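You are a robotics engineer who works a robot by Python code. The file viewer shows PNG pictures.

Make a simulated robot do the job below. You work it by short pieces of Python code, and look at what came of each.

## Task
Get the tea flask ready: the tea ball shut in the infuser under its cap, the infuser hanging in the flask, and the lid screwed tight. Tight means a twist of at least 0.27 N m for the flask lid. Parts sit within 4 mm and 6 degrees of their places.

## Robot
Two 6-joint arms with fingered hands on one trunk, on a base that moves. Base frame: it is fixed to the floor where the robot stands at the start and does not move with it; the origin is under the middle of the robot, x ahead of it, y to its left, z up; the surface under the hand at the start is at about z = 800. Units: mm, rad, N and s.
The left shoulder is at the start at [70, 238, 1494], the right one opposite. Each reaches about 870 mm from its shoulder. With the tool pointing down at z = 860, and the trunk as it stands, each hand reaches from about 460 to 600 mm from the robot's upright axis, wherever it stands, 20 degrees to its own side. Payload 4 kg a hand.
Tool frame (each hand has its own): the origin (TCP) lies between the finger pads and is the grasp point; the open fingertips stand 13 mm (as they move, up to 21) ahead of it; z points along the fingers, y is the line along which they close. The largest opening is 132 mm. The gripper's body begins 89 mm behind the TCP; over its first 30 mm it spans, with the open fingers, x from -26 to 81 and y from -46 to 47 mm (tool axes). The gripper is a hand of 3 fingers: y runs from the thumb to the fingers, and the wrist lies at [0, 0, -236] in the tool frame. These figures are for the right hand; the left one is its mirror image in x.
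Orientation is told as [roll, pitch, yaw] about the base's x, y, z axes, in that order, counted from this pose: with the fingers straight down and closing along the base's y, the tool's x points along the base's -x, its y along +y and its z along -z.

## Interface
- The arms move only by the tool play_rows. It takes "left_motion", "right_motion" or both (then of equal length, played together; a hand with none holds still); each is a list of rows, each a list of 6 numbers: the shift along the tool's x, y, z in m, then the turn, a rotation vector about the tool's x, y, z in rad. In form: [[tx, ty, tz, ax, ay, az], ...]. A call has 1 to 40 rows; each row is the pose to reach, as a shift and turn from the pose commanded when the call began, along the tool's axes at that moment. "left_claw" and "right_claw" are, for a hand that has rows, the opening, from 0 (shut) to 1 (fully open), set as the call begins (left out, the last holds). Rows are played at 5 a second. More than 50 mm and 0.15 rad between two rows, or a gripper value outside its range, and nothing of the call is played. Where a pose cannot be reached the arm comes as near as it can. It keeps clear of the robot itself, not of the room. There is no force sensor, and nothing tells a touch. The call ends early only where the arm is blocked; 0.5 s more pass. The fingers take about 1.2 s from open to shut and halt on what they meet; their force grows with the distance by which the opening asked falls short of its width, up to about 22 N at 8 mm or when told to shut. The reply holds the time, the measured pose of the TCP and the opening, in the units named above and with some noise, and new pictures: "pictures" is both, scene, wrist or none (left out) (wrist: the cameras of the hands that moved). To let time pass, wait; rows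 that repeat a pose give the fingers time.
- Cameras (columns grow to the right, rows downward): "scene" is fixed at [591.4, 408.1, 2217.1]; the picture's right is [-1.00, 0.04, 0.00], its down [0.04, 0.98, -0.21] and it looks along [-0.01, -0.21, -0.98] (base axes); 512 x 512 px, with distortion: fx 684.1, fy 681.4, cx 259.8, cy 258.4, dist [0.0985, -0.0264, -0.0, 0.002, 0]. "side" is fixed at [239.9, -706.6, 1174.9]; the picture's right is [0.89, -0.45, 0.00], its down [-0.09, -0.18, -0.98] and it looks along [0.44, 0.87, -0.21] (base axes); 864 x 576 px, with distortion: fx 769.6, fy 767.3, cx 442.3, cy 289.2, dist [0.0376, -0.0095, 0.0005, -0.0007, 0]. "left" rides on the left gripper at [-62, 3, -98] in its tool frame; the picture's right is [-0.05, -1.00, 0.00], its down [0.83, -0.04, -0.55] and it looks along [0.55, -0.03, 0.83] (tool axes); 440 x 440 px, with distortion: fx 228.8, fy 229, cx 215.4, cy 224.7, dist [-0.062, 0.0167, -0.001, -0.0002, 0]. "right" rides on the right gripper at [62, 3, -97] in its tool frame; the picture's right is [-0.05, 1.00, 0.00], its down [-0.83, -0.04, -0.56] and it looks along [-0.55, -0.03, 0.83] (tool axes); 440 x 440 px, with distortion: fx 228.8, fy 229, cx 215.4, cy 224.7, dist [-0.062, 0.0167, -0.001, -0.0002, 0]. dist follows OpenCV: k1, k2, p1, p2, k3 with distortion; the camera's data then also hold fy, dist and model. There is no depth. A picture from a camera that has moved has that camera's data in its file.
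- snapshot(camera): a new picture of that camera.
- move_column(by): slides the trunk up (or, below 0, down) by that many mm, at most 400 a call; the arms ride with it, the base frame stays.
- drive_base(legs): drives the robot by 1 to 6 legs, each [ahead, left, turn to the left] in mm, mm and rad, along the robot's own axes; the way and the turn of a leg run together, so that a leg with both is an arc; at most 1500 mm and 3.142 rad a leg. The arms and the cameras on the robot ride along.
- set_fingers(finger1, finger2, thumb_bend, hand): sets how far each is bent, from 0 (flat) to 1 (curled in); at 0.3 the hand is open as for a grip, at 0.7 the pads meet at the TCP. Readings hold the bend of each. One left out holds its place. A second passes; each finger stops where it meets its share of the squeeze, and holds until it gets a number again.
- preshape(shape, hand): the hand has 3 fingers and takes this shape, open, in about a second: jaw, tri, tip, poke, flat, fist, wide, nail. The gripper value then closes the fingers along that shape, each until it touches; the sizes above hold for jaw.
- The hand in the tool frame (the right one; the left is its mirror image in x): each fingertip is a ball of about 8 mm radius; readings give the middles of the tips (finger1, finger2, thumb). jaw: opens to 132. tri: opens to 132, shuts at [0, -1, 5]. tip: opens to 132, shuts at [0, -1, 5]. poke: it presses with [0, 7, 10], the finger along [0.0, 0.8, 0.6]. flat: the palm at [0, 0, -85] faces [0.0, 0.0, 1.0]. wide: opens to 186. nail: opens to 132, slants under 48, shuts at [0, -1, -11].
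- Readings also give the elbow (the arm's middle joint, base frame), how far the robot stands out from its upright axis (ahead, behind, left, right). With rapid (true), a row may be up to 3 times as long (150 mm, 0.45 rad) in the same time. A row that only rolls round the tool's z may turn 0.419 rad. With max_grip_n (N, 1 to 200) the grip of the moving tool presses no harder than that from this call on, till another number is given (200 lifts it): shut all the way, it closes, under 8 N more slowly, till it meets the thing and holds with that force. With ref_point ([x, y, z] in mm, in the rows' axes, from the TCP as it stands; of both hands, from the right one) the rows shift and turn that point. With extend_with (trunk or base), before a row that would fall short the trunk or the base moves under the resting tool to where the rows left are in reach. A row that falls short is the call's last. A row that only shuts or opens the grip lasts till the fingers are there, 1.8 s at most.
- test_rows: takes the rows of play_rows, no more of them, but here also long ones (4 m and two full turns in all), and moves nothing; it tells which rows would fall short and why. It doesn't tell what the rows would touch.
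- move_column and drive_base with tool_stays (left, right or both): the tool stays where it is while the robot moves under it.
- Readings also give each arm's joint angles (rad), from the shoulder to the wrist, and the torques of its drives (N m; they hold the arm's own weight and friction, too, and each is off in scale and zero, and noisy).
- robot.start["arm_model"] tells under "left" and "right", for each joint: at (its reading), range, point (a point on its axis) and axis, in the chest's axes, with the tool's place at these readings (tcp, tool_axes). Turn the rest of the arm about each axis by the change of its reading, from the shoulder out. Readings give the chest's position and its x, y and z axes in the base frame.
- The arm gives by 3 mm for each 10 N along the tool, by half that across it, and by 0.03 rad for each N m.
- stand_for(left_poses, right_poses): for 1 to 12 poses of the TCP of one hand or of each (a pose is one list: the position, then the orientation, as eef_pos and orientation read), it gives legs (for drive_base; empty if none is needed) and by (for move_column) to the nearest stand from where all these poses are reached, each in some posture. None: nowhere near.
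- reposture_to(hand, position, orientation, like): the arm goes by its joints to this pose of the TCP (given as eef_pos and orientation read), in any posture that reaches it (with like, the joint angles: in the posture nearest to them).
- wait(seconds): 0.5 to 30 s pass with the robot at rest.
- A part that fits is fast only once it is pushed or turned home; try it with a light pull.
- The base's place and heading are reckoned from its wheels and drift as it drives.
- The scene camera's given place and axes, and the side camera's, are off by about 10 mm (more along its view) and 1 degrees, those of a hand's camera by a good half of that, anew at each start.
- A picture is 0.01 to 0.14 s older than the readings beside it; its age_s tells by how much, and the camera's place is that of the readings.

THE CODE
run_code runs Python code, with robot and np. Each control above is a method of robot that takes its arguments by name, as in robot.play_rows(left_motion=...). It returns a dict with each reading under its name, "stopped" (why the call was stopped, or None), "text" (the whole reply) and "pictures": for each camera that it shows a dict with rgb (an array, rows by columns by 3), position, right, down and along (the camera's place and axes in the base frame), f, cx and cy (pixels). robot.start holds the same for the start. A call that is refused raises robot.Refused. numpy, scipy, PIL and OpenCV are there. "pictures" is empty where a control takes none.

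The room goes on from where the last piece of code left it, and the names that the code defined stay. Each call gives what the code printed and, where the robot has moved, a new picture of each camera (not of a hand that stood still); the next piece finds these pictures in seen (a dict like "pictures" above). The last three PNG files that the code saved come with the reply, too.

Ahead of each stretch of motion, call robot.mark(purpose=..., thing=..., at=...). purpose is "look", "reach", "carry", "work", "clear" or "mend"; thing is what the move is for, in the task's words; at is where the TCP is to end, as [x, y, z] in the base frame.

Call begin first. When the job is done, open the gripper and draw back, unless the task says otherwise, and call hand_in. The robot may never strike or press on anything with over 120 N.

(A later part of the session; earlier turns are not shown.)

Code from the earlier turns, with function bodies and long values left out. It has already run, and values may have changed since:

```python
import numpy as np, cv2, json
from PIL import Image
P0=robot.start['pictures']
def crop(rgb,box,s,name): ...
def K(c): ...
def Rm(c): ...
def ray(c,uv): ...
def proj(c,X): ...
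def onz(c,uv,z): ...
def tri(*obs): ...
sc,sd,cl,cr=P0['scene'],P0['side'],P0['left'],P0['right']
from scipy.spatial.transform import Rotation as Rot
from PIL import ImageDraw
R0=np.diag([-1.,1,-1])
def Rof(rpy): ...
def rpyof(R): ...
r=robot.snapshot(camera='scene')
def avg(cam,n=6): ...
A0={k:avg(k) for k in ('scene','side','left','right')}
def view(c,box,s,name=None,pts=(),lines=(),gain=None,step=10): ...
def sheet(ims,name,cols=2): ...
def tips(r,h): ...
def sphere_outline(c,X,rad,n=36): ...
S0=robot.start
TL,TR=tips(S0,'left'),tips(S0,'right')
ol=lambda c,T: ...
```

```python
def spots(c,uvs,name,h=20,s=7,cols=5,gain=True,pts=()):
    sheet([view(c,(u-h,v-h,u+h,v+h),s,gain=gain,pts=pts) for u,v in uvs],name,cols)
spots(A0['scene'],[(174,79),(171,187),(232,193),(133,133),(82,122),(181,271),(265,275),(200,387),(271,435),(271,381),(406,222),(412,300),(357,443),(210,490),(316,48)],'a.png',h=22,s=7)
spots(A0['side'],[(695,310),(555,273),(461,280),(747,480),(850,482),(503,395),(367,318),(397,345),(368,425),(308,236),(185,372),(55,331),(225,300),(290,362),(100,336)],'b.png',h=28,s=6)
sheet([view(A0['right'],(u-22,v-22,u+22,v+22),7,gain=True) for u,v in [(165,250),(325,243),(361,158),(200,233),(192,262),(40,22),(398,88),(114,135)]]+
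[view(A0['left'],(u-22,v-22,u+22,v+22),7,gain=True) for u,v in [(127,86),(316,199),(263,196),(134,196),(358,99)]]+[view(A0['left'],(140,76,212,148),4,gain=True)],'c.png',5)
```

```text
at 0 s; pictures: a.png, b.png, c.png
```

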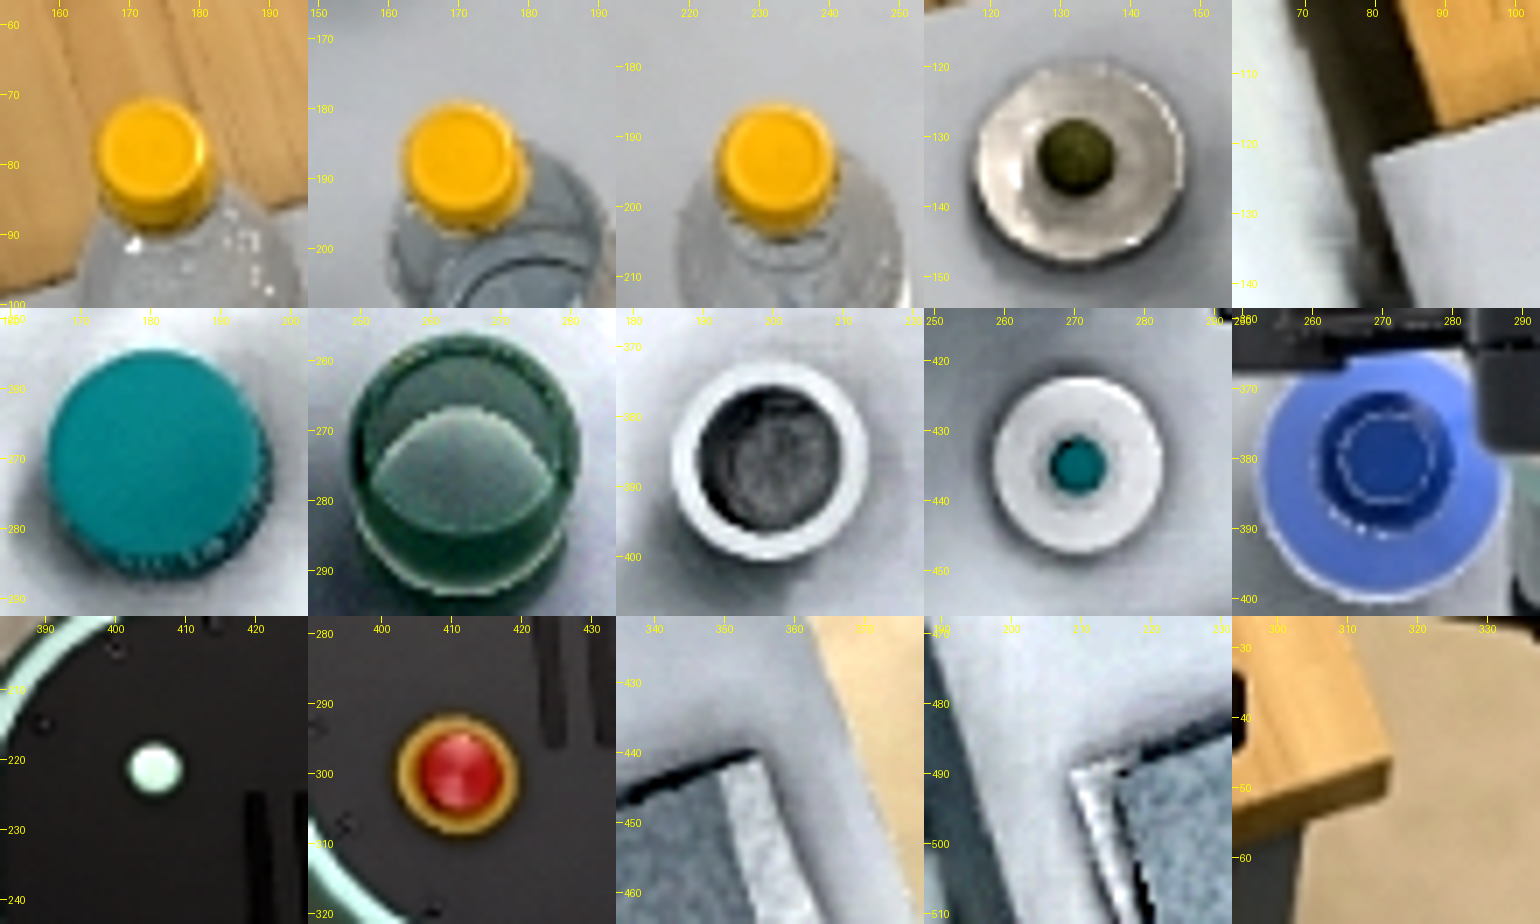

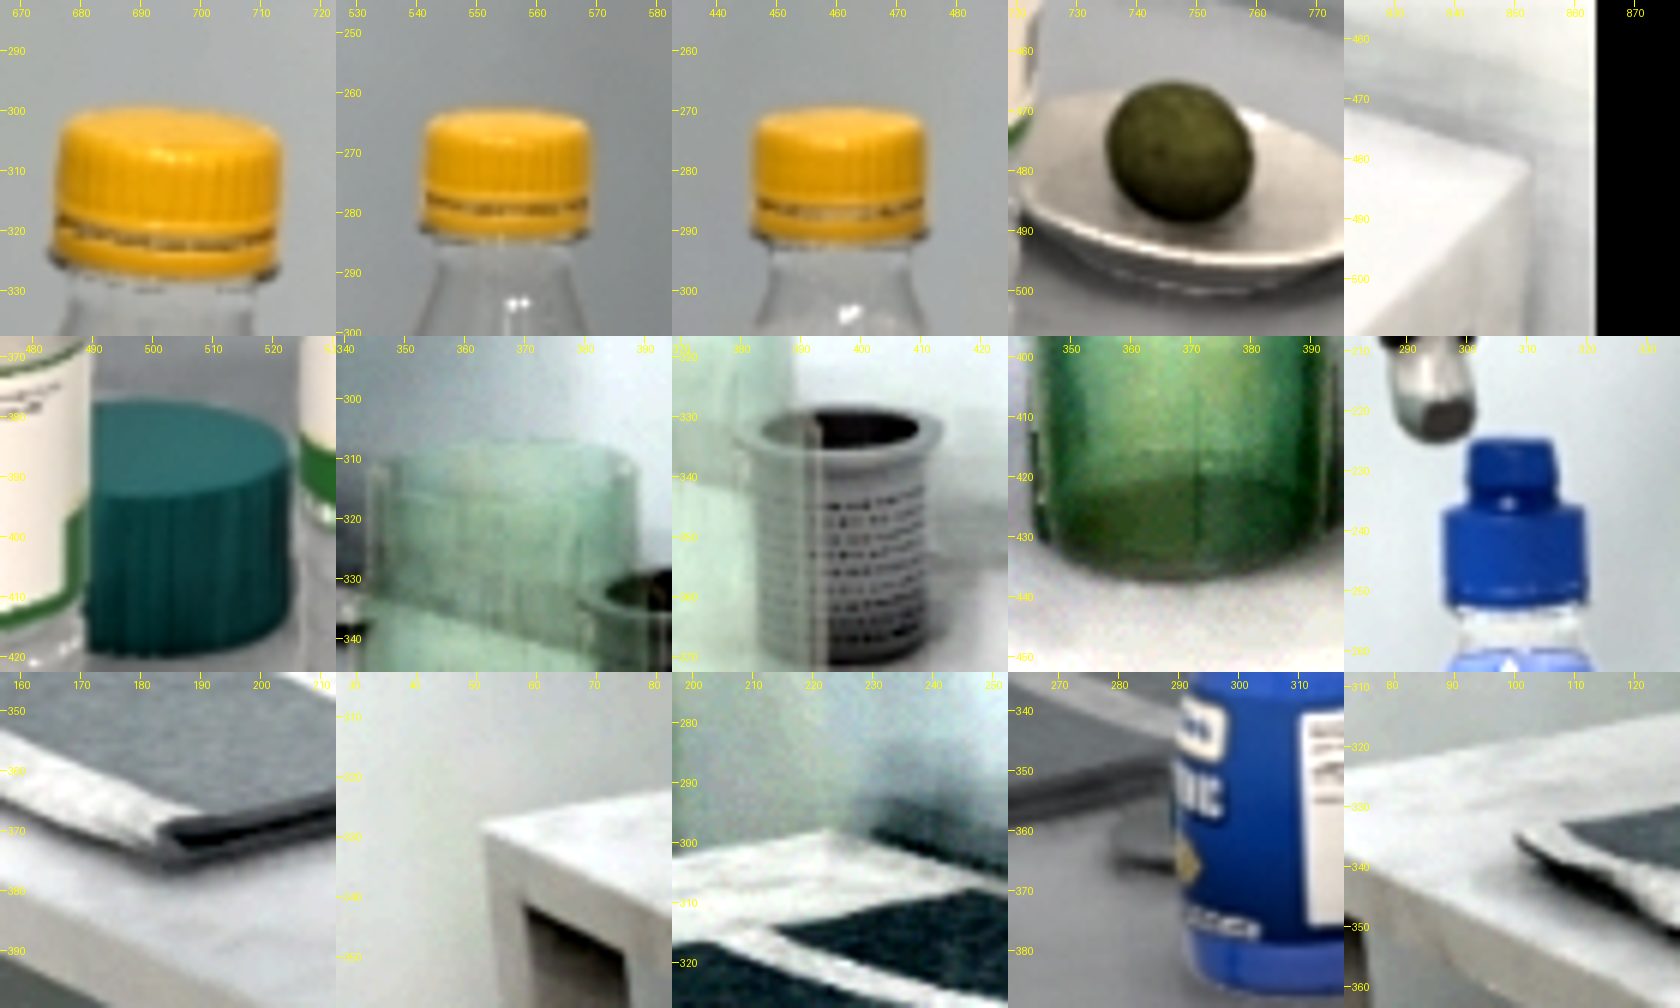

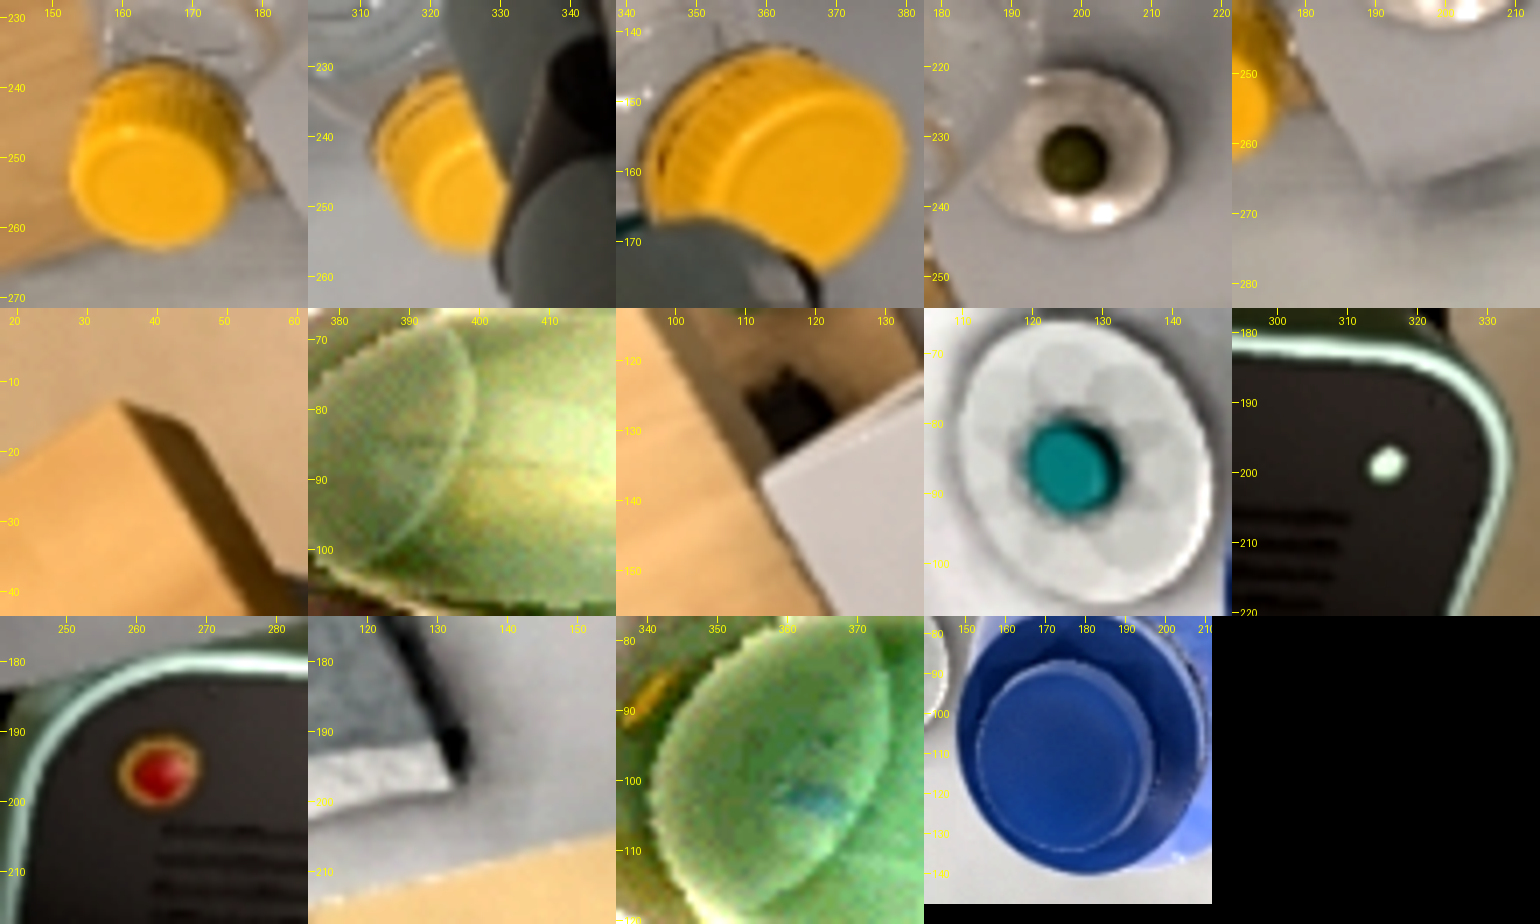

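```python
from scipy.optimize import least_squares
SH={}   # shots: id -> (cam dict, stand)
for k in A0: SH[k+'0']=(A0[k],0)
OBS=[]  # (shot, point, uv, sigma)
def add(shot,sig=0.5,**kw):
    for p,uv in kw.items(): OBS.append((shot,p,np.array(uv[:2],float),uv[2] if len(uv)>2 else sig))
add('scene0',b3=(173.3,78),b2=(170.2,187),b1=(232.2,193),ball=(132.2,132.9),cbr=(79.8,121.8,.8),lid=(180.4,269.6),ftop=(264.8,272.2),fbot=(264.7,280.2),inf=(199.3,386.3),knob=(270.4,434.9),disc=(270.4,434.8),blue=(270.5,379.6),light=(405.6,221.2),button=(410.8,300.1),towel=(355.6,440.8,1),wood=(316.2,45.7,.8))
add('side0',b3=(695,302.5),b2=(555,264.8),b1=(460.5,272.3),ball=(747,476.8),cbr=(852.3,481.3,1),lid=(499.5,385.3,1),ftop=(366.7,311.5,.8),fbot=(368.3,428.3,1),inf=(396.5,332.2),blue=(307.5,225.2),towel=(183,372.5,2))
add('right0',b3=(164.3,254.8),b1=(365.8,161.3,.8),ball=(198.8,233.2),cbr=(191,266.7,1),wood=(35,12.8,.8))
add('left0',knob=(125,86.5),disc=(127.5,85.3),light=(315.7,198.7),button=(263.2,195.6),towel=(132.5,198.3,1),fbot=(357.5,97.5,1),blue=(173.5,111.8,.8))
FT={'right':np.array([[12.2,73.8,4.9],[-12.2,73.8,4.9],[0,-74.6,4]])}; FT['left']=FT['right']*[-1,1,1]
CAMT={'left':np.array([-62,3,-98.]),'right':np.array([62,3,-97.])}
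def tipsN(r,h): return np.array(r[h+'_eef_pos'])+FT[h]@Rof(r[h+'_orientation']).T
TLn,TRn=tipsN(S0,'left'),tipsN(S0,'right')
KOBS=[] # (shot, X, stand of X, uv, sigma)
for sh,T,uvs,s in [('side0',TLn,[(272.8,208.3),(256.8,209),(294,219)],1.),('side0',TRn,[(473.7,159),(495.3,158.5),(581.5,165)],1.3),('scene0',TLn,[(293.3,408.8),(307.5,408.5),(297.5,319)],.8),('scene0',TRn[:2],[(250,118.3),(236,118.7)],.8)]:
    for X,uv in zip(T,uvs): KOBS.append((sh,X,0,np.array(uv),s))
for sh,T,Tr,off in [('left0',TLn,TL,[(7,.3),(6,-3),(4,-.5)]),('right0',TRn,TR,[(-12,-5.5),(-9.5,-6.2),(-13,-5.3)])]:
    for X,Xr,o in zip(T,Tr,off): KOBS.append((sh,X,0,proj(SH[sh][0],Xr)+o,2.))
for k in KOBS: print(k[0],proj(SH[k[0]][0],k[1]).round(1),k[3].round(1))
CAMS=['scene','side','left','right']
CORR={k:np.zeros(6) for k in CAMS}; STAND={0:np.zeros(3)}; PT={}; SHN={}
def standT(s):  # odometry frame -> true frame ; s=(dx,dy,dth*1000) about (600,100)
    Rz=Rot.from_rotvec([0,0,s[2]/1000]).as_matrix(); c=np.array([600,100,0.]); return Rz, c-Rz@c+np.array([s[0],s[1],0])
def fixcam(c,corr=None,st=None,sn=None):
    corr=CORR[c['name']] if corr is None else corr
    R=Rm(c);U,_,V=np.linalg.svd(R);R=U@V; p=np.array(c['position'])+R@corr[3:]; R=R@Rot.from_rotvec(corr[:3]/1000).as_matrix()
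    if sn is not None: p=p+sn[3:]; R=Rot.from_rotvec(sn[:3]/1000).as_matrix()@R
    if st is not None and c['name'] in('left','right'):
        Rz,t=standT(st); p=Rz@p+t; R=Rz@R
    d=dict(c); d.update(position=p,right=R[:,0],down=R[:,1],along=R[:,2]); return d
def C(sh): return fixcam(SH[sh][0],None,STAND[SH[sh][1]],SHN.get(sh))
EXTRA=[lambda P:[(P['cbr'][2]-800)/3],lambda P:(P['ftop'][:2]-P['fbot'][:2])/.5,lambda P:(P['knob'][:2]-P['disc'][:2])/.5]
def bundle(verbose=True):
    names=sorted({o[1] for o in OBS})
    for n in names:
        if n not in PT: PT[n]=tri(*[(C(o[0]),o[2]) for o in OBS if o[1]==n])[0]
    sts=[s for s in STAND if s!=0]; hs=[s for s in SH if SH[s][0]['name'] in('left','right')]
    x0=np.concatenate([CORR[k] for k in CAMS]+[STAND[s] for s in sts]+[SHN.get(s,np.zeros(6)) for s in hs]+[PT[n] for n in names])
    def unpack(x):
        co={k:x[6*i:6*i+6] for i,k in enumerate(CAMS)};j=24
        st={0:np.zeros(3)}
        for s in sts: st[s]=x[j:j+3];j+=3
        sn={}
        for s in hs: sn[s]=x[j:j+6];j+=6
        P={n:x[j+3*i:j+3*i+3] for i,n in enumerate(names)}; return co,st,sn,P
    def f(x,rep=False):
        co,st,sn,P=unpack(x); cs={s:fixcam(c,co[c['name']],st[k],sn.get(s)) for s,(c,k) in SH.items()}; out=[]
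        for s in SH:
            ob=[o for o in OBS if o[0]==s]
            if ob:
                e=np.atleast_2d(proj(cs[s],[P[o[1]] for o in ob]))-np.array([o[2] for o in ob])
                out.append((e/np.array([[o[3]] for o in ob])).ravel())
                if rep: print(s,{o[1]:ee.round(1).tolist() for o,ee in zip(ob,e)})
        for s,X,k,uv,sg in KOBS:
            c=SH[s][0]
            if c['name'] in('left','right'): e=proj(fixcam(c,co[c['name']]),X)-uv
            else: Rz,t=standT(st[k]); e=proj(cs[s],Rz@X+t)-uv
            out.append(e/sg)
            if rep: print(' tip',s,e.round(1),end=';')
        for k in CAMS: out.append(co[k]/(np.array([12,12,12,7,7,14.]) if k in('scene','side') else np.array([7,7,7,4,4,5.])))
        for s in sts: out.append(st[s]/np.array([15,15,20.]))
        for s in hs: out.append(sn[s]/np.array([1.5,1.5,1.5,.5,.5,.5]))
        for e in EXTRA: out.append(np.array(e(P)))
        return np.concatenate(out)
    res=least_squares(f,x0,loss='soft_l1',f_scale=2)
    co,st,sn,P=unpack(res.x); CORR.update(co);STAND.update(st);SHN.update(sn);PT.update(P)
    if verbose:
        f(res.x,True); cov=np.linalg.inv(res.jac.T@res.jac); sg=np.sqrt(np.diag(cov)); _,_,_,Ps=unpack(sg)
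        print('\ncost',res.cost,len(res.fun)-len(x0))
        for k in CAMS: print(k,CORR[k].round(1))
        for s in sts: print('stand',s,STAND[s].round(1))
        for n in names: print(n,PT[n].round(1),Ps[n].round(1))
bundle()
```

```text
side0 [274.6 211. ] [272.8 208.3]
side0 [258.  211.8] [256.8 209. ]
side0 [295.5 221.7] [294 219]
side0 [469.9 164. ] [473.7 159. ]
side0 [492.5 163.5] [495.3 158.5]
side0 [576.  170.2] [581.5 165. ]
scene0 [296.2 409.3] [293.3 408.8]
scene0 [311.  408.7] [307.5 408.5]
scene0 [298.7 319.5] [297.5 319. ]
scene0 [248.  117.1] [250.  118.3]
scene0 [233.5 117.6] [236.  118.7]
left0 [ 64.6 192.4] [ 72.1 192.8]
left0 [ 78.2 232.5] [ 84.4 229.8]
left0 [350.9 226.1] [354.2 225.7]
right0 [361.1 189. ] [349.6 183.3]
right0 [348.2 229.4] [337.9 222.7]
right0 [ 76.1 223.6] [ 62.  218.3]
scene0 {'b3': [-0.4, -0.0], 'b2': [0.1, 0.0], 'b1': [0.1, -0.1], 'ball': [0.1, -0.2], 'cbr': [0.0, 0.3], 'lid': [-0.2, -0.1], 'ftop': [0.4, -4.5], 'fbot': [-0.1, 1.0], 'inf': [0.1, 0.1], 'knob': [0.1, 0.0], 'disc': [-0.1, -0.0], 'blue': [0.1, 0.0], 'light': [-0.0, -0.0], 'button': [0.0, 0.1], 'towel': [-0.3, 0.2], 'wood': [-0.0, -0.1]}
side0 {'b3': [-0.1, -0.0], 'b2': [0.0, -0.0], 'b1': [-0.2, 0.1], 'ball': [0.0, 0.0], 'cbr': [0.2, 0.1], 'lid': [-0.5, 0.1], 'ftop': [-0.1, 0.3], 'fbot': [0.9, -1.0], 'inf': [0.1, -0.0], 'blue': [0.1, 0.0], 'towel': [-1.7, -0.7]}
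left0 {'knob': [-0.0, -0.3], 'disc': [0.0, 0.3], 'light': [-0.1, 0.0], 'button': [0.1, -0.0], 'towel': [0.3, -0.3], 'fbot': [-1.2, -0.2], 'blue': [-0.0, 0.0]}
right0 {'b3': [-0.1, -0.1], 'b1': [0.1, 0.6], 'ball': [0.2, 0.1], 'cbr': [0.1, -0.3], 'wood': [0.1, -0.0]}
 tip side0 [0.2 0. ]; tip side0 [-0.7  0.1]; tip side0 [ 0.4 -0.1]; tip side0 [-1.   0.1]; tip side0 [0.2 0.1]; tip side0 [ 0.8 -0.4]; tip scene0 [-0.3 -0.1]; tip scene0 [ 0.1 -0.1]; tip scene0 [-0.5  0.9]; tip scene0 [0.3 0.4]; tip scene0 [-0.1  0.3]; tip left0 [-0.2 -1.2]; tip left0 [0.2 1.6]; tip left0 [1.1 0.6]; tip right0 [ 0.1 -1.7]; tip right0 [-0.   0.3]; tip right0 [0.1 0.8];
cost 30.609478200792537 69
scene [ -0.3  -1.5 -17.5   2.2  -0.9 -11.7]
side [-2.6  4.1  3.6 -5.4  0.6 11.9]
left [-0.2 -6.9 -4.9 -1.9  0.2 -1. ]
right [-2.5  9.3  7.6  5.2  2.7  1.5]
b1 [ 628.9   23.7 1017.1] [0.8 1.  0.8]
b2 [ 743.3   10.5 1018. ] [1.  1.1 1. ]
b3 [ 738.6 -206.3 1019. ] [1.1 1.1 1.1]
ball [ 851.6 -181.1  818.4] [1.8 1.7 2. ]
blue [ 567.2  366.7 1033.8] [0.6 0.7 1.1]
button [136.  115.8 232.9] [ 6.   4.1 17.1]
cbr [ 969.8 -214.4  802.2] [2.4 2.1 2.3]
disc [566.5 467.  803. ] [1.2 1.5 5. ]
fbot [570.4 153.1 803.5] [1.  1.5 1.8]
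ftop [570.6 153.7 951.9] [1.  1.6 1.3]
inf [704.1 370.2 857.4] [1.2 1.4 1.6]
knob [566.3 467.  813.4] [1.2 1.5 4.8]
lid [744.9 130.6 837.4] [1.4 1.4 1.9]
light [ 135.9 -124.1  235.7] [ 5.8  5.9 16.1]
towel [397.7 481.7 807.5] [1.8 1.9 3. ]
wood [ 433.6 -429.3  729.4] [ 4.9 15.3 26.5]
at 0 s; pictures: none, as the robot has not moved
```

```python
OBS[:]=[o for o in OBS if not(o[1]=='fbot' and o[0]!='side0')]
add('scene0',fw=(264.7,280.2)); add('left0',fw=(357.5,97.5,1))
bundle(False); print({k:PT[k].round(1) for k in('fw','ftop','fbot','inf','lid','knob','ball')})
def circ(ctr,z,rad,n=48):
    t=np.linspace(0,2*np.pi,n,endpoint=False); return np.c_[ctr[0]+rad*np.cos(t),ctr[1]+rad*np.sin(t),np.full(n,z)]
F=PT['ftop']
cs=[circ(F,F[2],30),circ(F,801,31),circ(F,PT['fw'][2],27)]
sheet([view(C('side0'),(325,295,425,450),6,gain=(60,140)),view(C('side0'),(325,295,425,450),6,gain=(60,140),lines=[proj(C('side0'),x) for x in cs])],'a.png')
sheet([view(C('left0'),(315,50,440,160),6,gain=True),view(C('left0'),(315,50,440,160),6,gain=True,lines=[proj(C('left0'),x) for x in cs]),view(C('scene0'),(235,250,295,305),12,gain=True),view(C('scene0'),(235,250,295,305),12,gain=True,lines=[proj(C('scene0'),x) for x in cs])],'b.png')
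s=C('scene0')
for n,uv,z in [('front1',(254,135),801),('front2',(362,421),801),('front3',(391,500),801),('back1',(80,122),801),('back2',(199,500),801),('wall1',(72,122),801),('wall2',(187,490),801),('basefront',(372,262),235),('baseL',(440,336),235),('baseR',(440,192),235)]: print(n,onz(s,uv,z).round())
print('cfr',onz(C('right0'),(112.3,137.3),801))
view(s,(0,0,512,512),2,'c.png',gain=True,step=50)
```

```text
{'fw': array([570.4, 150.8, 807.6]), 'ftop': array([572.3, 161.4, 949.6]), 'fbot': array([572.2, 161.4, 797.3]), 'inf': array([704.2, 369.5, 856.4]), 'lid': array([745.3, 129.7, 836. ]), 'knob': array([566.5, 465.9, 811.5]), 'ball': array([ 852.5, -182.7,  816.2])}
front1 [ 587. -179.  801.]
front2 [382. 442. 801.]
front3 [335. 592. 801.]
back1 [ 971. -216.  801.]
back2 [710. 585. 801.]
wall1 [ 988. -216.  801.]
wall2 [733. 566. 801.]
basefront [244.  -4. 235.]
baseL [ 62. 219. 235.]
baseR [  28. -217.  235.]
cfr [ 632.40376663 -326.09236587  801.        ]
at 0 s; pictures: a.png, b.png, c.png
```

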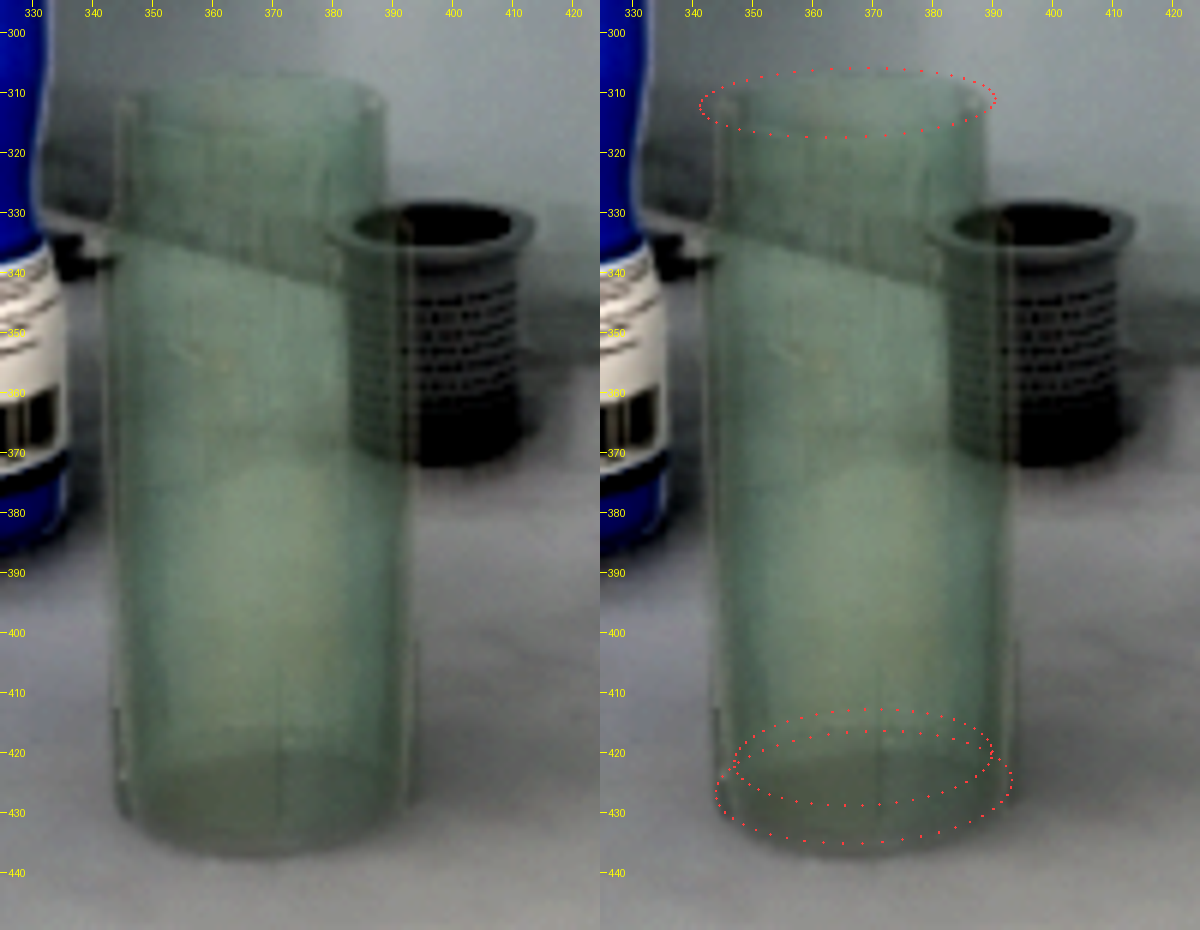

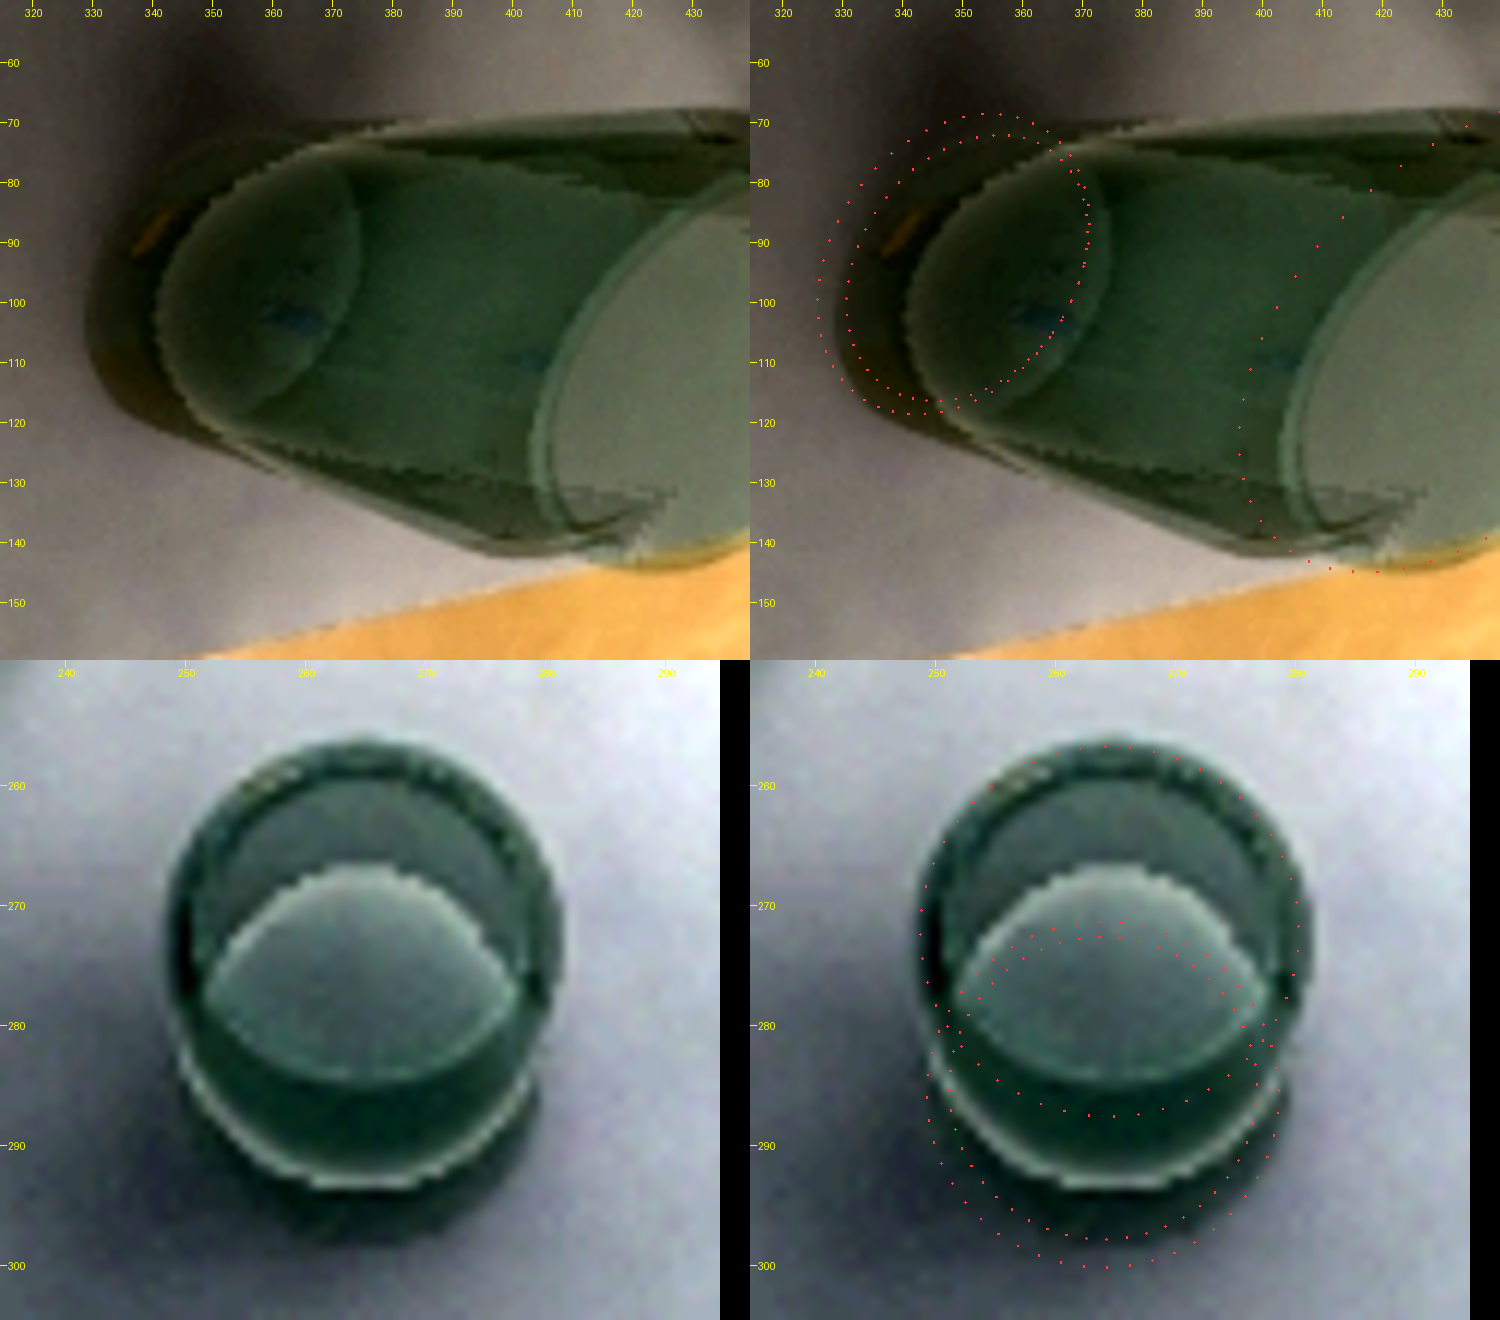

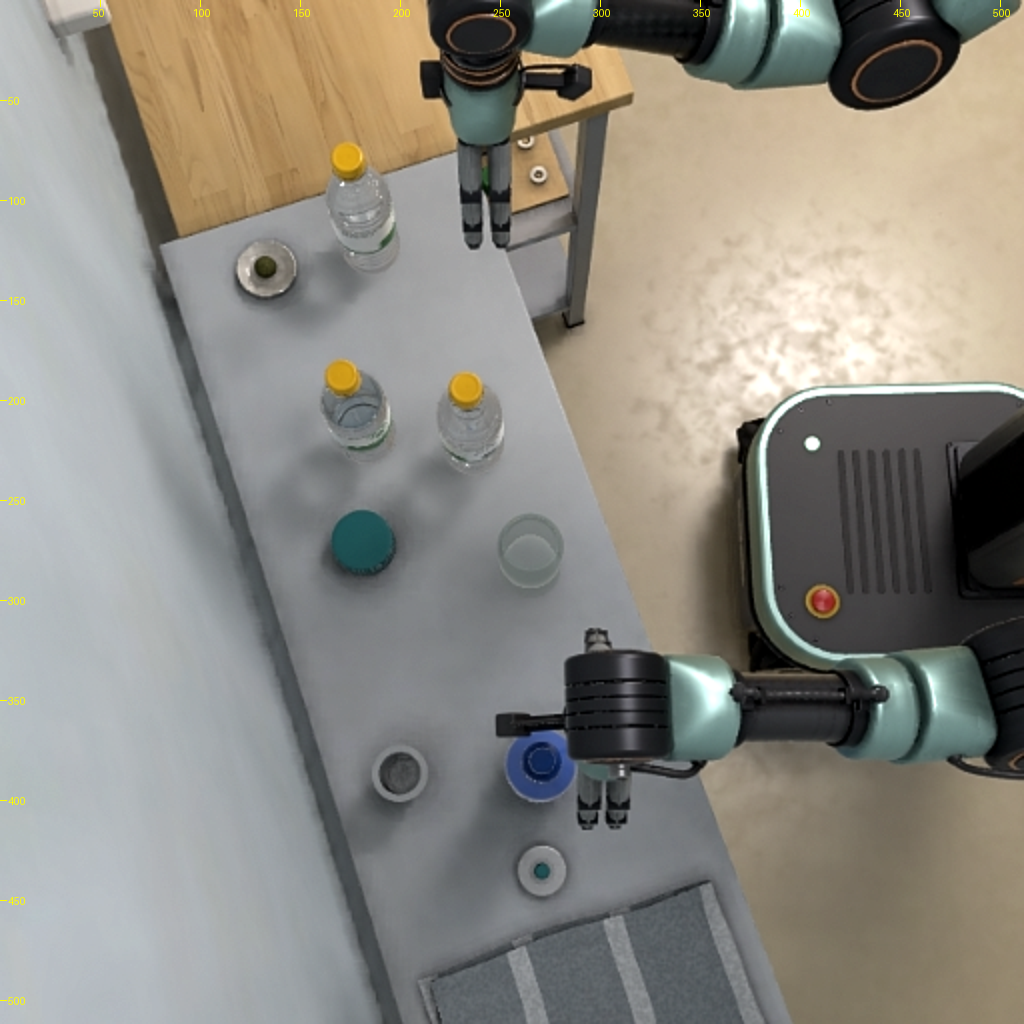

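```python
OBS[:]=[o for o in OBS if o[1] not in('fw','fbot')]; EXTRA[:]=[EXTRA[0],EXTRA[2]]; bundle(False)
AM=S0['arm_model']
def fk(h,q):
    m=AM[h]; R=np.eye(3); t=np.zeros(3); pts=[]
    for i in range(7):
        p=np.array(m['point'][i]); pts.append(R@p+t)
        if i==2: continue
        a=np.array(m['axis'][i]); Ri=Rot.from_rotvec(a/np.linalg.norm(a)*(q[i]-m['at'][i])).as_matrix()
        t=t+R@(p-Ri@p); R=R@Ri
    return R@np.array(m['tcp'])+t, R@np.array(m['tool_axes']).T, np.array(pts)
def Rz(a): return Rot.from_rotvec([0,0,a]).as_matrix()
def chest(st): # st=(x,y,heading,drop)
    return np.array([st[0],st[1],1491.-st[3]])+Rz(st[2])@[5,1.5,0], Rz(st[2])
IDX=[0,1,3,4,5,6]
def ik(h,st,p,R,q0=None):
    cp,cR=chest(st); pl=cR.T@(np.array(p)-cp); Rl=cR.T@R; rg=np.array(AM[h]['range'])[IDX]
    q0=np.array(AM[h]['at'] if q0 is None else q0,float)
    def f(x):
        q=np.zeros(7);q[IDX]=x;a,b,_=fk(h,q); return np.r_[a-pl,200*Rot.from_matrix(b.T@Rl).as_rotvec()]
    s=least_squares(f,np.clip(q0[IDX],rg[:,0]+1e-3,rg[:,1]-1e-3),bounds=(rg[:,0],rg[:,1]))
    q=np.zeros(7);q[IDX]=s.x; return q,np.linalg.norm(s.fun)
TH=0.313; NU=np.array([np.cos(TH),np.sin(TH),0]); NV=np.array([-np.sin(TH),np.cos(TH),0])
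uv=lambda p:np.array([p[:2]@NU[:2],p[:2]@NV[:2]])
def stand(u,v,dh=0,drop=0): p=u*NU+v*NV; return (p[0],p[1],TH+dh,drop)
for k in('ball','b1','b2','b3','blue','ftop','lid','inf','knob','cbr','wood'): print(k,PT[k].round(1),uv(PT[k]).round())
print('wood leg',uv(onz(C('scene0'),(287,162),0)).round(), 'left end',uv(onz(C('side0'),(52,329),800)).round())
def obst():
    o={}
    for b in('b1','b2','b3'): o[b]=(PT[b],[(800,34),(950,34),(995,17),(1018,17)])
    o['blue']=(PT['blue'],[(800,34),(965,35),(995,18),(1019,18),(1020,11),(1034,11)])
    o['flask']=(PT['ftop'],[(800,31),(951,31)])
    return o
def dobs(X,o):
    c,pr=o; pr=np.array(pr,float); zz=np.linspace(pr[0,0],pr[-1,0],40); rr=np.interp(zz,pr[:,0],pr[:,1])
    rho=np.hypot(X[:,0]-c[0],X[:,1]-c[1]); return np.hypot(np.maximum(rho[:,None]-rr,0),X[:,2:3]-zz).min(1)
def body(h,st,q,op=132):
    cp,cR=chest(st); p,R,J=fk(h,q); p=cp+cR@p; R=cR@R; J=cp+J@cR.T; sx=1 if h=='right' else -1
    B=[]
    for t in np.linspace(0,1,8): B.append(('upper',J[1]+(J[3]-J[1])*t,52))
    for t in np.linspace(0,1,12): B.append(('fore',J[3]+(J[5]-J[3])*t,52 if t<.4 else 38))
    B.append(('wrist',J[5],50))
    for z in(-200,-175,-150): B.append(('hand',p+R@[0,0,z],35))
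    for z in(-125,-105):
        for y in(-16,16): B.append(('hand',p+R@[0,y,z],31))
    B.append(('box',p+R@[-sx*32,0,-118],20)); B.append(('cam',p+R@[sx*68,3,-112],22))
    w=op/2+8
    for x,s in((12,1),(-12,1),(0,-1)):
        for z,y,r_ in((-75,38+w*.1,12),(-48,42+w*.35,12),(-20,25+w*.65,11),(8,w,8)): B.append(('finger',p+R@[x,s*y,z],r_))
    return B
def clear(h,st,q,op=132,skip=()):
    B=body(h,st,q,op); X=np.array([b[1] for b in B]); r_=np.array([b[2] for b in B]); out={}
    for n,o in obst().items():
        if n in skip: continue
        d=dobs(X,o)-r_; i=d.argmin(); out[n]=(round(d[i]),B[i][0])
    d=862-X@NU-r_; i=d.argmin(); out['wall']=(round(d[i]),B[i][0])
    return out
def down(yaw): return Rof([0,0,yaw])
def chk(name,h,st,p,R,op=132,q0=None,skip=()):
    q,e=ik(h,st,p,R,q0); c=clear(h,st,q,op,skip); print(name,h,'err %.1f'%e,q[IDX].round(2),{k:v for k,v in c.items() if v[0]<70}); return q
at=lambda n,z:np.array([PT[n][0],PT[n][1],z])
for drop in(80,130,180):
    print('--',drop)
    chk('ball','right',stand(190,-190,0,drop),at('ball',828),down(TH-1.57),45)
    chk('ball','right',stand(190,-190,0,drop),at('ball',828),down(TH),45)
    chk('inf R','right',stand(190,170,0,drop),at('inf',880),down(TH),45)
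    chk('cap L','left',stand(190,-70,0,drop),at('knob',820),down(TH),45)
    chk('cap L','left',stand(190,-70,0,drop),at('knob',820),down(TH+1.3),45)
    chk('inf L','left',stand(190,-70,0,drop),at('inf',862),down(TH),80)
    chk('flask L','left',stand(190,-70,0,drop),at('ftop',960),down(TH),80,skip=['flask'])
    chk('flask L','left',stand(190,-70,0,drop),at('ftop',1030),down(TH),80,skip=['flask'])
    chk('lid R','right',stand(190,30,0,drop),at('lid',830),down(TH),90)
    chk('flask R','right',stand(190,30,0,drop),at('ftop',955),down(TH),80,skip=['flask'])
```

```text
ball [ 852.5 -182.6  816. ] [ 755. -436.]
b1 [ 628.9   23.7 1016.4] [ 606. -171.]
b2 [ 743.8   10.1 1017.1] [ 711. -219.]
b3 [ 739.3 -207.2 1017.9] [ 640. -425.]
blue [ 567.2  366.5 1033.4] [652. 174.]
ftop [572.4 161.4 949.5] [594. -23.]
lid [745.2 129.8 835.8] [ 749. -106.]
inf [704.2 369.5 856.3] [784. 135.]
knob [566.4 465.9 811.2] [682. 269.]
cbr [ 971.1 -216.6  799.8] [ 857. -505.]
wood [ 436.1 -421.2  746.6] [ 285. -535.]
wood leg [ 325. -537.] left end [492. 772.]
-- 80
ball right err 0.0 [ 0.53  0.02  0.85  0.01 -1.39 -0.01] {'b3': (18, 'finger'), 'wall': (42, 'finger')}
ball right err 0.0 [ 0.53  0.02  0.85  0.01 -1.39 -1.58] {'b3': (-8, 'cam'), 'wall': (55, 'box')}
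inf R right err 0.0 [ 0.82 -0.33  0.44 -0.23 -1.3  -1.26] {'blue': (24, 'cam'), 'wall': (26, 'box')}
cap L left err 0.0 [ 0.27  0.22  1.19  0.21 -1.47  1.49] {'blue': (5, 'finger')}
cap L left err 0.0 [ 0.27  0.22  1.19  0.21 -1.47  2.79] {'blue': (13, 'box')}
inf L left err 0.0 [ 0.64 -0.06  0.78 -0.05 -1.43  1.61] {'blue': (54, 'box'), 'wall': (-12, 'cam')}
flask L left err 56.6 [ 0.11 -0.4   1.75 -0.22 -1.95  1.56] {'blue': (59, 'finger')}
flask L left err 75.6 [ 0.09 -0.4   1.94 -0.15 -2.01  1.54] {'blue': (63, 'finger')}
lid R right err 0.0 [ 0.54 -0.18  0.82 -0.16 -1.38 -1.44] {'b1': (46, 'cam'), 'b2': (19, 'finger'), 'flask': (65, 'cam'), 'wall': (61, 'box')}
flask R right err 52.0 [ 0.09 -0.4   1.75 -0.23 -1.94 -1.59] {'b1': (17, 'finger')}
-- 130
ball right err 0.0 [ 0.49  0.02  1.08  0.02 -1.57 -0.01] {'b3': (18, 'finger'), 'wall': (42, 'finger')}
ball right err 0.0 [ 0.49  0.02  1.08  0.02 -1.57 -1.58] {'b3': (-8, 'cam'), 'wall': (55, 'box')}
inf R right err 0.0 [ 0.72 -0.36  0.77 -0.27 -1.53 -1.31] {'blue': (24, 'cam'), 'wall': (26, 'box')}
cap L left err 0.0 [ 0.25  0.25  1.37  0.24 -1.63  1.52] {'blue': (5, 'finger')}
cap L left err 0.0 [ 0.25  0.25  1.37  0.24 -1.63  2.82] {'blue': (13, 'box')}
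inf L left err 0.0 [ 0.6  -0.07  1.   -0.05 -1.61  1.61] {'blue': (38, 'fore'), 'wall': (-12, 'cam')}
flask L left err 68.2 [ 0.1  -0.4   1.88 -0.18 -2.01  1.55] {'blue': (48, 'finger')}
flask L left err 97.7 [ 0.06 -0.4   2.08 -0.09 -2.01  1.52] {'blue': (54, 'finger')}
lid R right err 0.0 [ 0.49 -0.2   1.06 -0.18 -1.56 -1.47] {'b1': (33, 'fore'), 'b2': (19, 'finger'), 'flask': (65, 'cam'), 'wall': (61, 'box')}
flask R right err 63.0 [ 0.1  -0.4   1.88 -0.2  -2.01 -1.61] {'b1': (7, 'finger')}
-- 180
ball right err 0.0 [ 0.49  0.02  1.24  0.02 -1.73 -0.01] {'b3': (1, 'fore'), 'wall': (42, 'finger')}
ball right err 0.0 [ 0.49  0.02  1.24  0.02 -1.73 -1.58] {'b3': (-8, 'cam'), 'wall': (55, 'box')}
inf R right err 0.0 [ 0.71 -0.39  0.94 -0.29 -1.69 -1.34] {'blue': (24, 'cam'), 'wall': (26, 'box')}
cap L left err 0.0 [ 0.25  0.28  1.51  0.27 -1.77  1.56] {'blue': (5, 'finger')}
cap L left err 0.0 [ 0.25  0.28  1.51  0.27 -1.77  2.86] {'blue': (13, 'box')}
inf L left err 0.0 [ 0.61 -0.07  1.15 -0.06 -1.76  1.6 ] {'blue': (18, 'fore'), 'wall': (-12, 'cam')}
flask L left err 88.5 [ 0.07 -0.4   2.03 -0.12 -2.01  1.53] {'blue': (41, 'finger')}
flask L left err 121.4 [ 0.05 -0.4   2.22 -0.03 -2.01  1.52] {'blue': (44, 'finger')}
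lid R right err 0.0 [ 0.49 -0.22  1.22 -0.2  -1.72 -1.49] {'b1': (15, 'fore'), 'b2': (19, 'finger'), 'flask': (65, 'cam'), 'wall': (61, 'box')}
flask R right err 83.2 [ 0.07 -0.4   2.03 -0.14 -2.01 -1.63] {'b1': (-5, 'finger')}
at 0 s; pictures: none, as the robot has not moved
```

```python
for h in('left','right'):
    cs=[robot.snapshot(camera=h)['pictures'][h] for i in range(8)]
    print(h,np.array([c['position'] for c in cs]).std(0),np.array([c['position'] for c in cs]).mean(0),np.array([c['along'] for c in cs]).std(0),P0[h]['position'],S0[h+'_eef_pos'])
    R=Rof(S0[h+'_orientation']); print(R.T@Rm(A0[h]), R.T@(A0[h]['position']-S0[h+'_eef_pos']))
r=robot.test_rows(right_motion=[[0,0,0,0,0,0]]); print(r.keys(), r['text'])
def tilt(R,az,ang): # lean the fingers toward azimuth az by ang
    return Rot.from_rotvec(ang*np.array([np.sin(az),-np.cos(az),0])).as_matrix()@R
for v in (50,70):
  for drop in(120,150):
    S2=stand(195,v,0,drop); print('--',v,drop)
    chk('ball','right',S2,at('ball',828),down(TH-1.15),45)
    chk('ball hi','right',S2,at('ball',1060),tilt(down(TH-1.15),TH,0.15),25)
    chk('mid hi','right',S2,760*NU-220*NV+[0,0,1060],tilt(down(TH-1.3),TH+.6,0.45),25)
    chk('inf R','right',S2,at('inf',875),tilt(down(TH-1.57),TH+1.4,0.5),45)
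    chk('cap L','left',S2,at('knob',820),down(TH+1.25),35)
    chk('cap L hi','left',S2,at('knob',935),down(TH+1.25),35)
    chk('inf L','left',S2,at('inf',875),down(TH+1.25),35)
    chk('inf L hi','left',S2,at('inf',960),down(TH+1.25),35)
```

```text
left [0.00000000e+00 5.68434189e-14 0.00000000e+00] [ 583.4  343.8 1155.7] [1.11022302e-16 0.00000000e+00 1.11022302e-16] [ 583.4  343.8 1155.7] [519.5, 342.0, 1059.9]
[[-0.05020095  0.83119677  0.55379645]
 [-0.99874985 -0.04091489 -0.02897763]
 [-0.00134895 -0.55451027  0.83222565]] [-63.80593611   1.83196208 -95.86206983]
right [0.00000000e+00 2.84217094e-14 2.27373675e-13] [ 541.9 -136.7 1243.9] [0.00000000e+00 3.46944695e-18 0.00000000e+00] [ 541.9 -136.7 1243.9] [604.5, -140.9, 1146.9]
[[-5.24029663e-02 -8.30634022e-01 -5.54291116e-01]
 [ 9.98606803e-01 -4.35377107e-02 -2.89931405e-02]
 [ 4.75970662e-05 -5.55130911e-01  8.31746125e-01]] [ 62.70524347   4.07479168 -96.93734324]
dict_keys(['stopped', 'text', 'every row is in reach', 'right fingertips at the last pose, as now bent (base frame)', 'pictures']) every row is in reach
right fingertips at the last pose, as now bent (base frame): [[591.0, -67.0, 1142.0], [615.0, -67.0, 1142.0], [603.0, -216.0, 1143.0]]
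-- 50 120
ball right err 0.0 [ 0.72  0.42  0.53  0.32 -1.31 -0.79] {'b3': (29, 'finger'), 'wall': (42, 'finger')}
ball hi right err 0.0 [ 0.58  0.67  1.41  0.63 -1.87 -0.53] {'wall': (53, 'finger')}
mid hi right err 0.0 [ 0.39  0.35  1.85  0.62 -1.81 -0.06] {'b2': (23, 'finger'), 'wall': (60, 'finger')}
inf R right err 0.0 [ 0.65 -0.38  0.75  0.17 -1.24  0.16] {'blue': (50, 'finger'), 'wall': (17, 'finger')}
cap L left err 0.0 [ 0.22 -0.05  1.41 -0.05 -1.63  2.83] {'blue': (13, 'box')}
cap L hi left err 0.0 [ 0.27 -0.06  1.71 -0.07 -1.98  2.81] {'blue': (40, 'box')}
inf L left err 0.0 [ 0.65 -0.29  0.89 -0.23 -1.56  3.  ] {'blue': (40, 'finger'), 'wall': (18, 'finger')}
inf L hi left err 0.0 [ 0.65 -0.33  1.14 -0.26 -1.81  2.96] {'blue': (52, 'finger'), 'wall': (18, 'finger')}
-- 50 150
ball right err 0.0 [ 0.65  0.45  0.73  0.35 -1.45 -0.75] {'b3': (29, 'finger'), 'wall': (42, 'finger')}
ball hi right err 0.0 [ 0.63  0.68  1.43  0.64 -1.94 -0.52] {'wall': (53, 'finger')}
mid hi right err 0.0 [ 0.44  0.36  1.87  0.65 -1.88 -0.03] {'b2': (23, 'finger'), 'wall': (60, 'finger')}
inf R right err 0.0 [ 0.62 -0.4   0.89  0.14 -1.35  0.19] {'blue': (50, 'finger'), 'wall': (17, 'finger')}
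cap L left err 0.0 [ 0.22 -0.05  1.5  -0.05 -1.73  2.82] {'blue': (13, 'box')}
cap L hi left err 13.0 [ 0.27 -0.08  1.78 -0.09 -2.01  2.8 ] {'blue': (35, 'box')}
inf L left err 0.0 [ 0.64 -0.3   0.99 -0.24 -1.65  2.98] {'blue': (40, 'finger'), 'wall': (18, 'finger')}
inf L hi left err 0.0 [ 0.68 -0.34  1.19 -0.27 -1.89  2.95] {'blue': (52, 'finger'), 'wall': (18, 'finger')}
-- 70 120
ball right err 0.0 [ 0.83  0.44  0.32  0.31 -1.22 -0.87] {'b3': (29, 'finger'), 'wall': (42, 'finger')}
ball hi right err 0.0 [ 0.6   0.7   1.35  0.65 -1.85 -0.57] {'wall': (53, 'finger')}
mid hi right err 0.0 [ 0.38  0.42  1.83  0.69 -1.78 -0.06] {'b2': (23, 'finger'), 'wall': (60, 'finger')}
inf R right err 0.0 [ 0.61 -0.35  0.82  0.19 -1.29  0.14] {'blue': (50, 'finger'), 'wall': (17, 'finger')}
cap L left err 0.0 [ 0.22 -0.1   1.4  -0.1  -1.63  2.84] {'blue': (13, 'box')}
cap L hi left err 0.0 [ 0.27 -0.13  1.7  -0.13 -1.98  2.8 ] {'blue': (40, 'box')}
inf L left err 5.0 [ 0.65 -0.32  0.87 -0.24 -1.54  3.  ] {'blue': (37, 'finger'), 'wall': (20, 'finger')}
inf L hi left err 0.0 [ 0.67 -0.36  1.1  -0.29 -1.79  2.99] {'blue': (52, 'finger'), 'wall': (18, 'finger')}
-- 70 150
ball right err 0.0 [ 0.71  0.47  0.63  0.36 -1.4  -0.8 ] {'b3': (29, 'finger'), 'wall': (42, 'finger')}
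ball hi right err 0.0 [ 0.64  0.71  1.37  0.65 -1.91 -0.56] {'wall': (53, 'finger')}
mid hi right err 0.0 [ 0.44  0.44  1.85  0.72 -1.85 -0.02] {'b2': (23, 'finger'), 'wall': (60, 'finger')}
inf R right err 0.0 [ 0.59 -0.37  0.94  0.17 -1.39  0.17] {'blue': (50, 'finger'), 'wall': (17, 'finger')}
cap L left err 0.0 [ 0.22 -0.11  1.5  -0.1  -1.72  2.83] {'blue': (13, 'box')}
cap L hi left err 11.3 [ 0.27 -0.15  1.78 -0.17 -2.01  2.78] {'blue': (35, 'box')}
inf L left err 2.0 [ 0.65 -0.33  0.96 -0.26 -1.63  3.  ] {'blue': (39, 'finger'), 'wall': (19, 'finger')}
inf L hi left err 0.0 [ 0.69 -0.37  1.15 -0.3  -1.87  2.98] {'blue': (52, 'finger'), 'wall': (18, 'finger')}
at 0 s; pictures: scene, side
```

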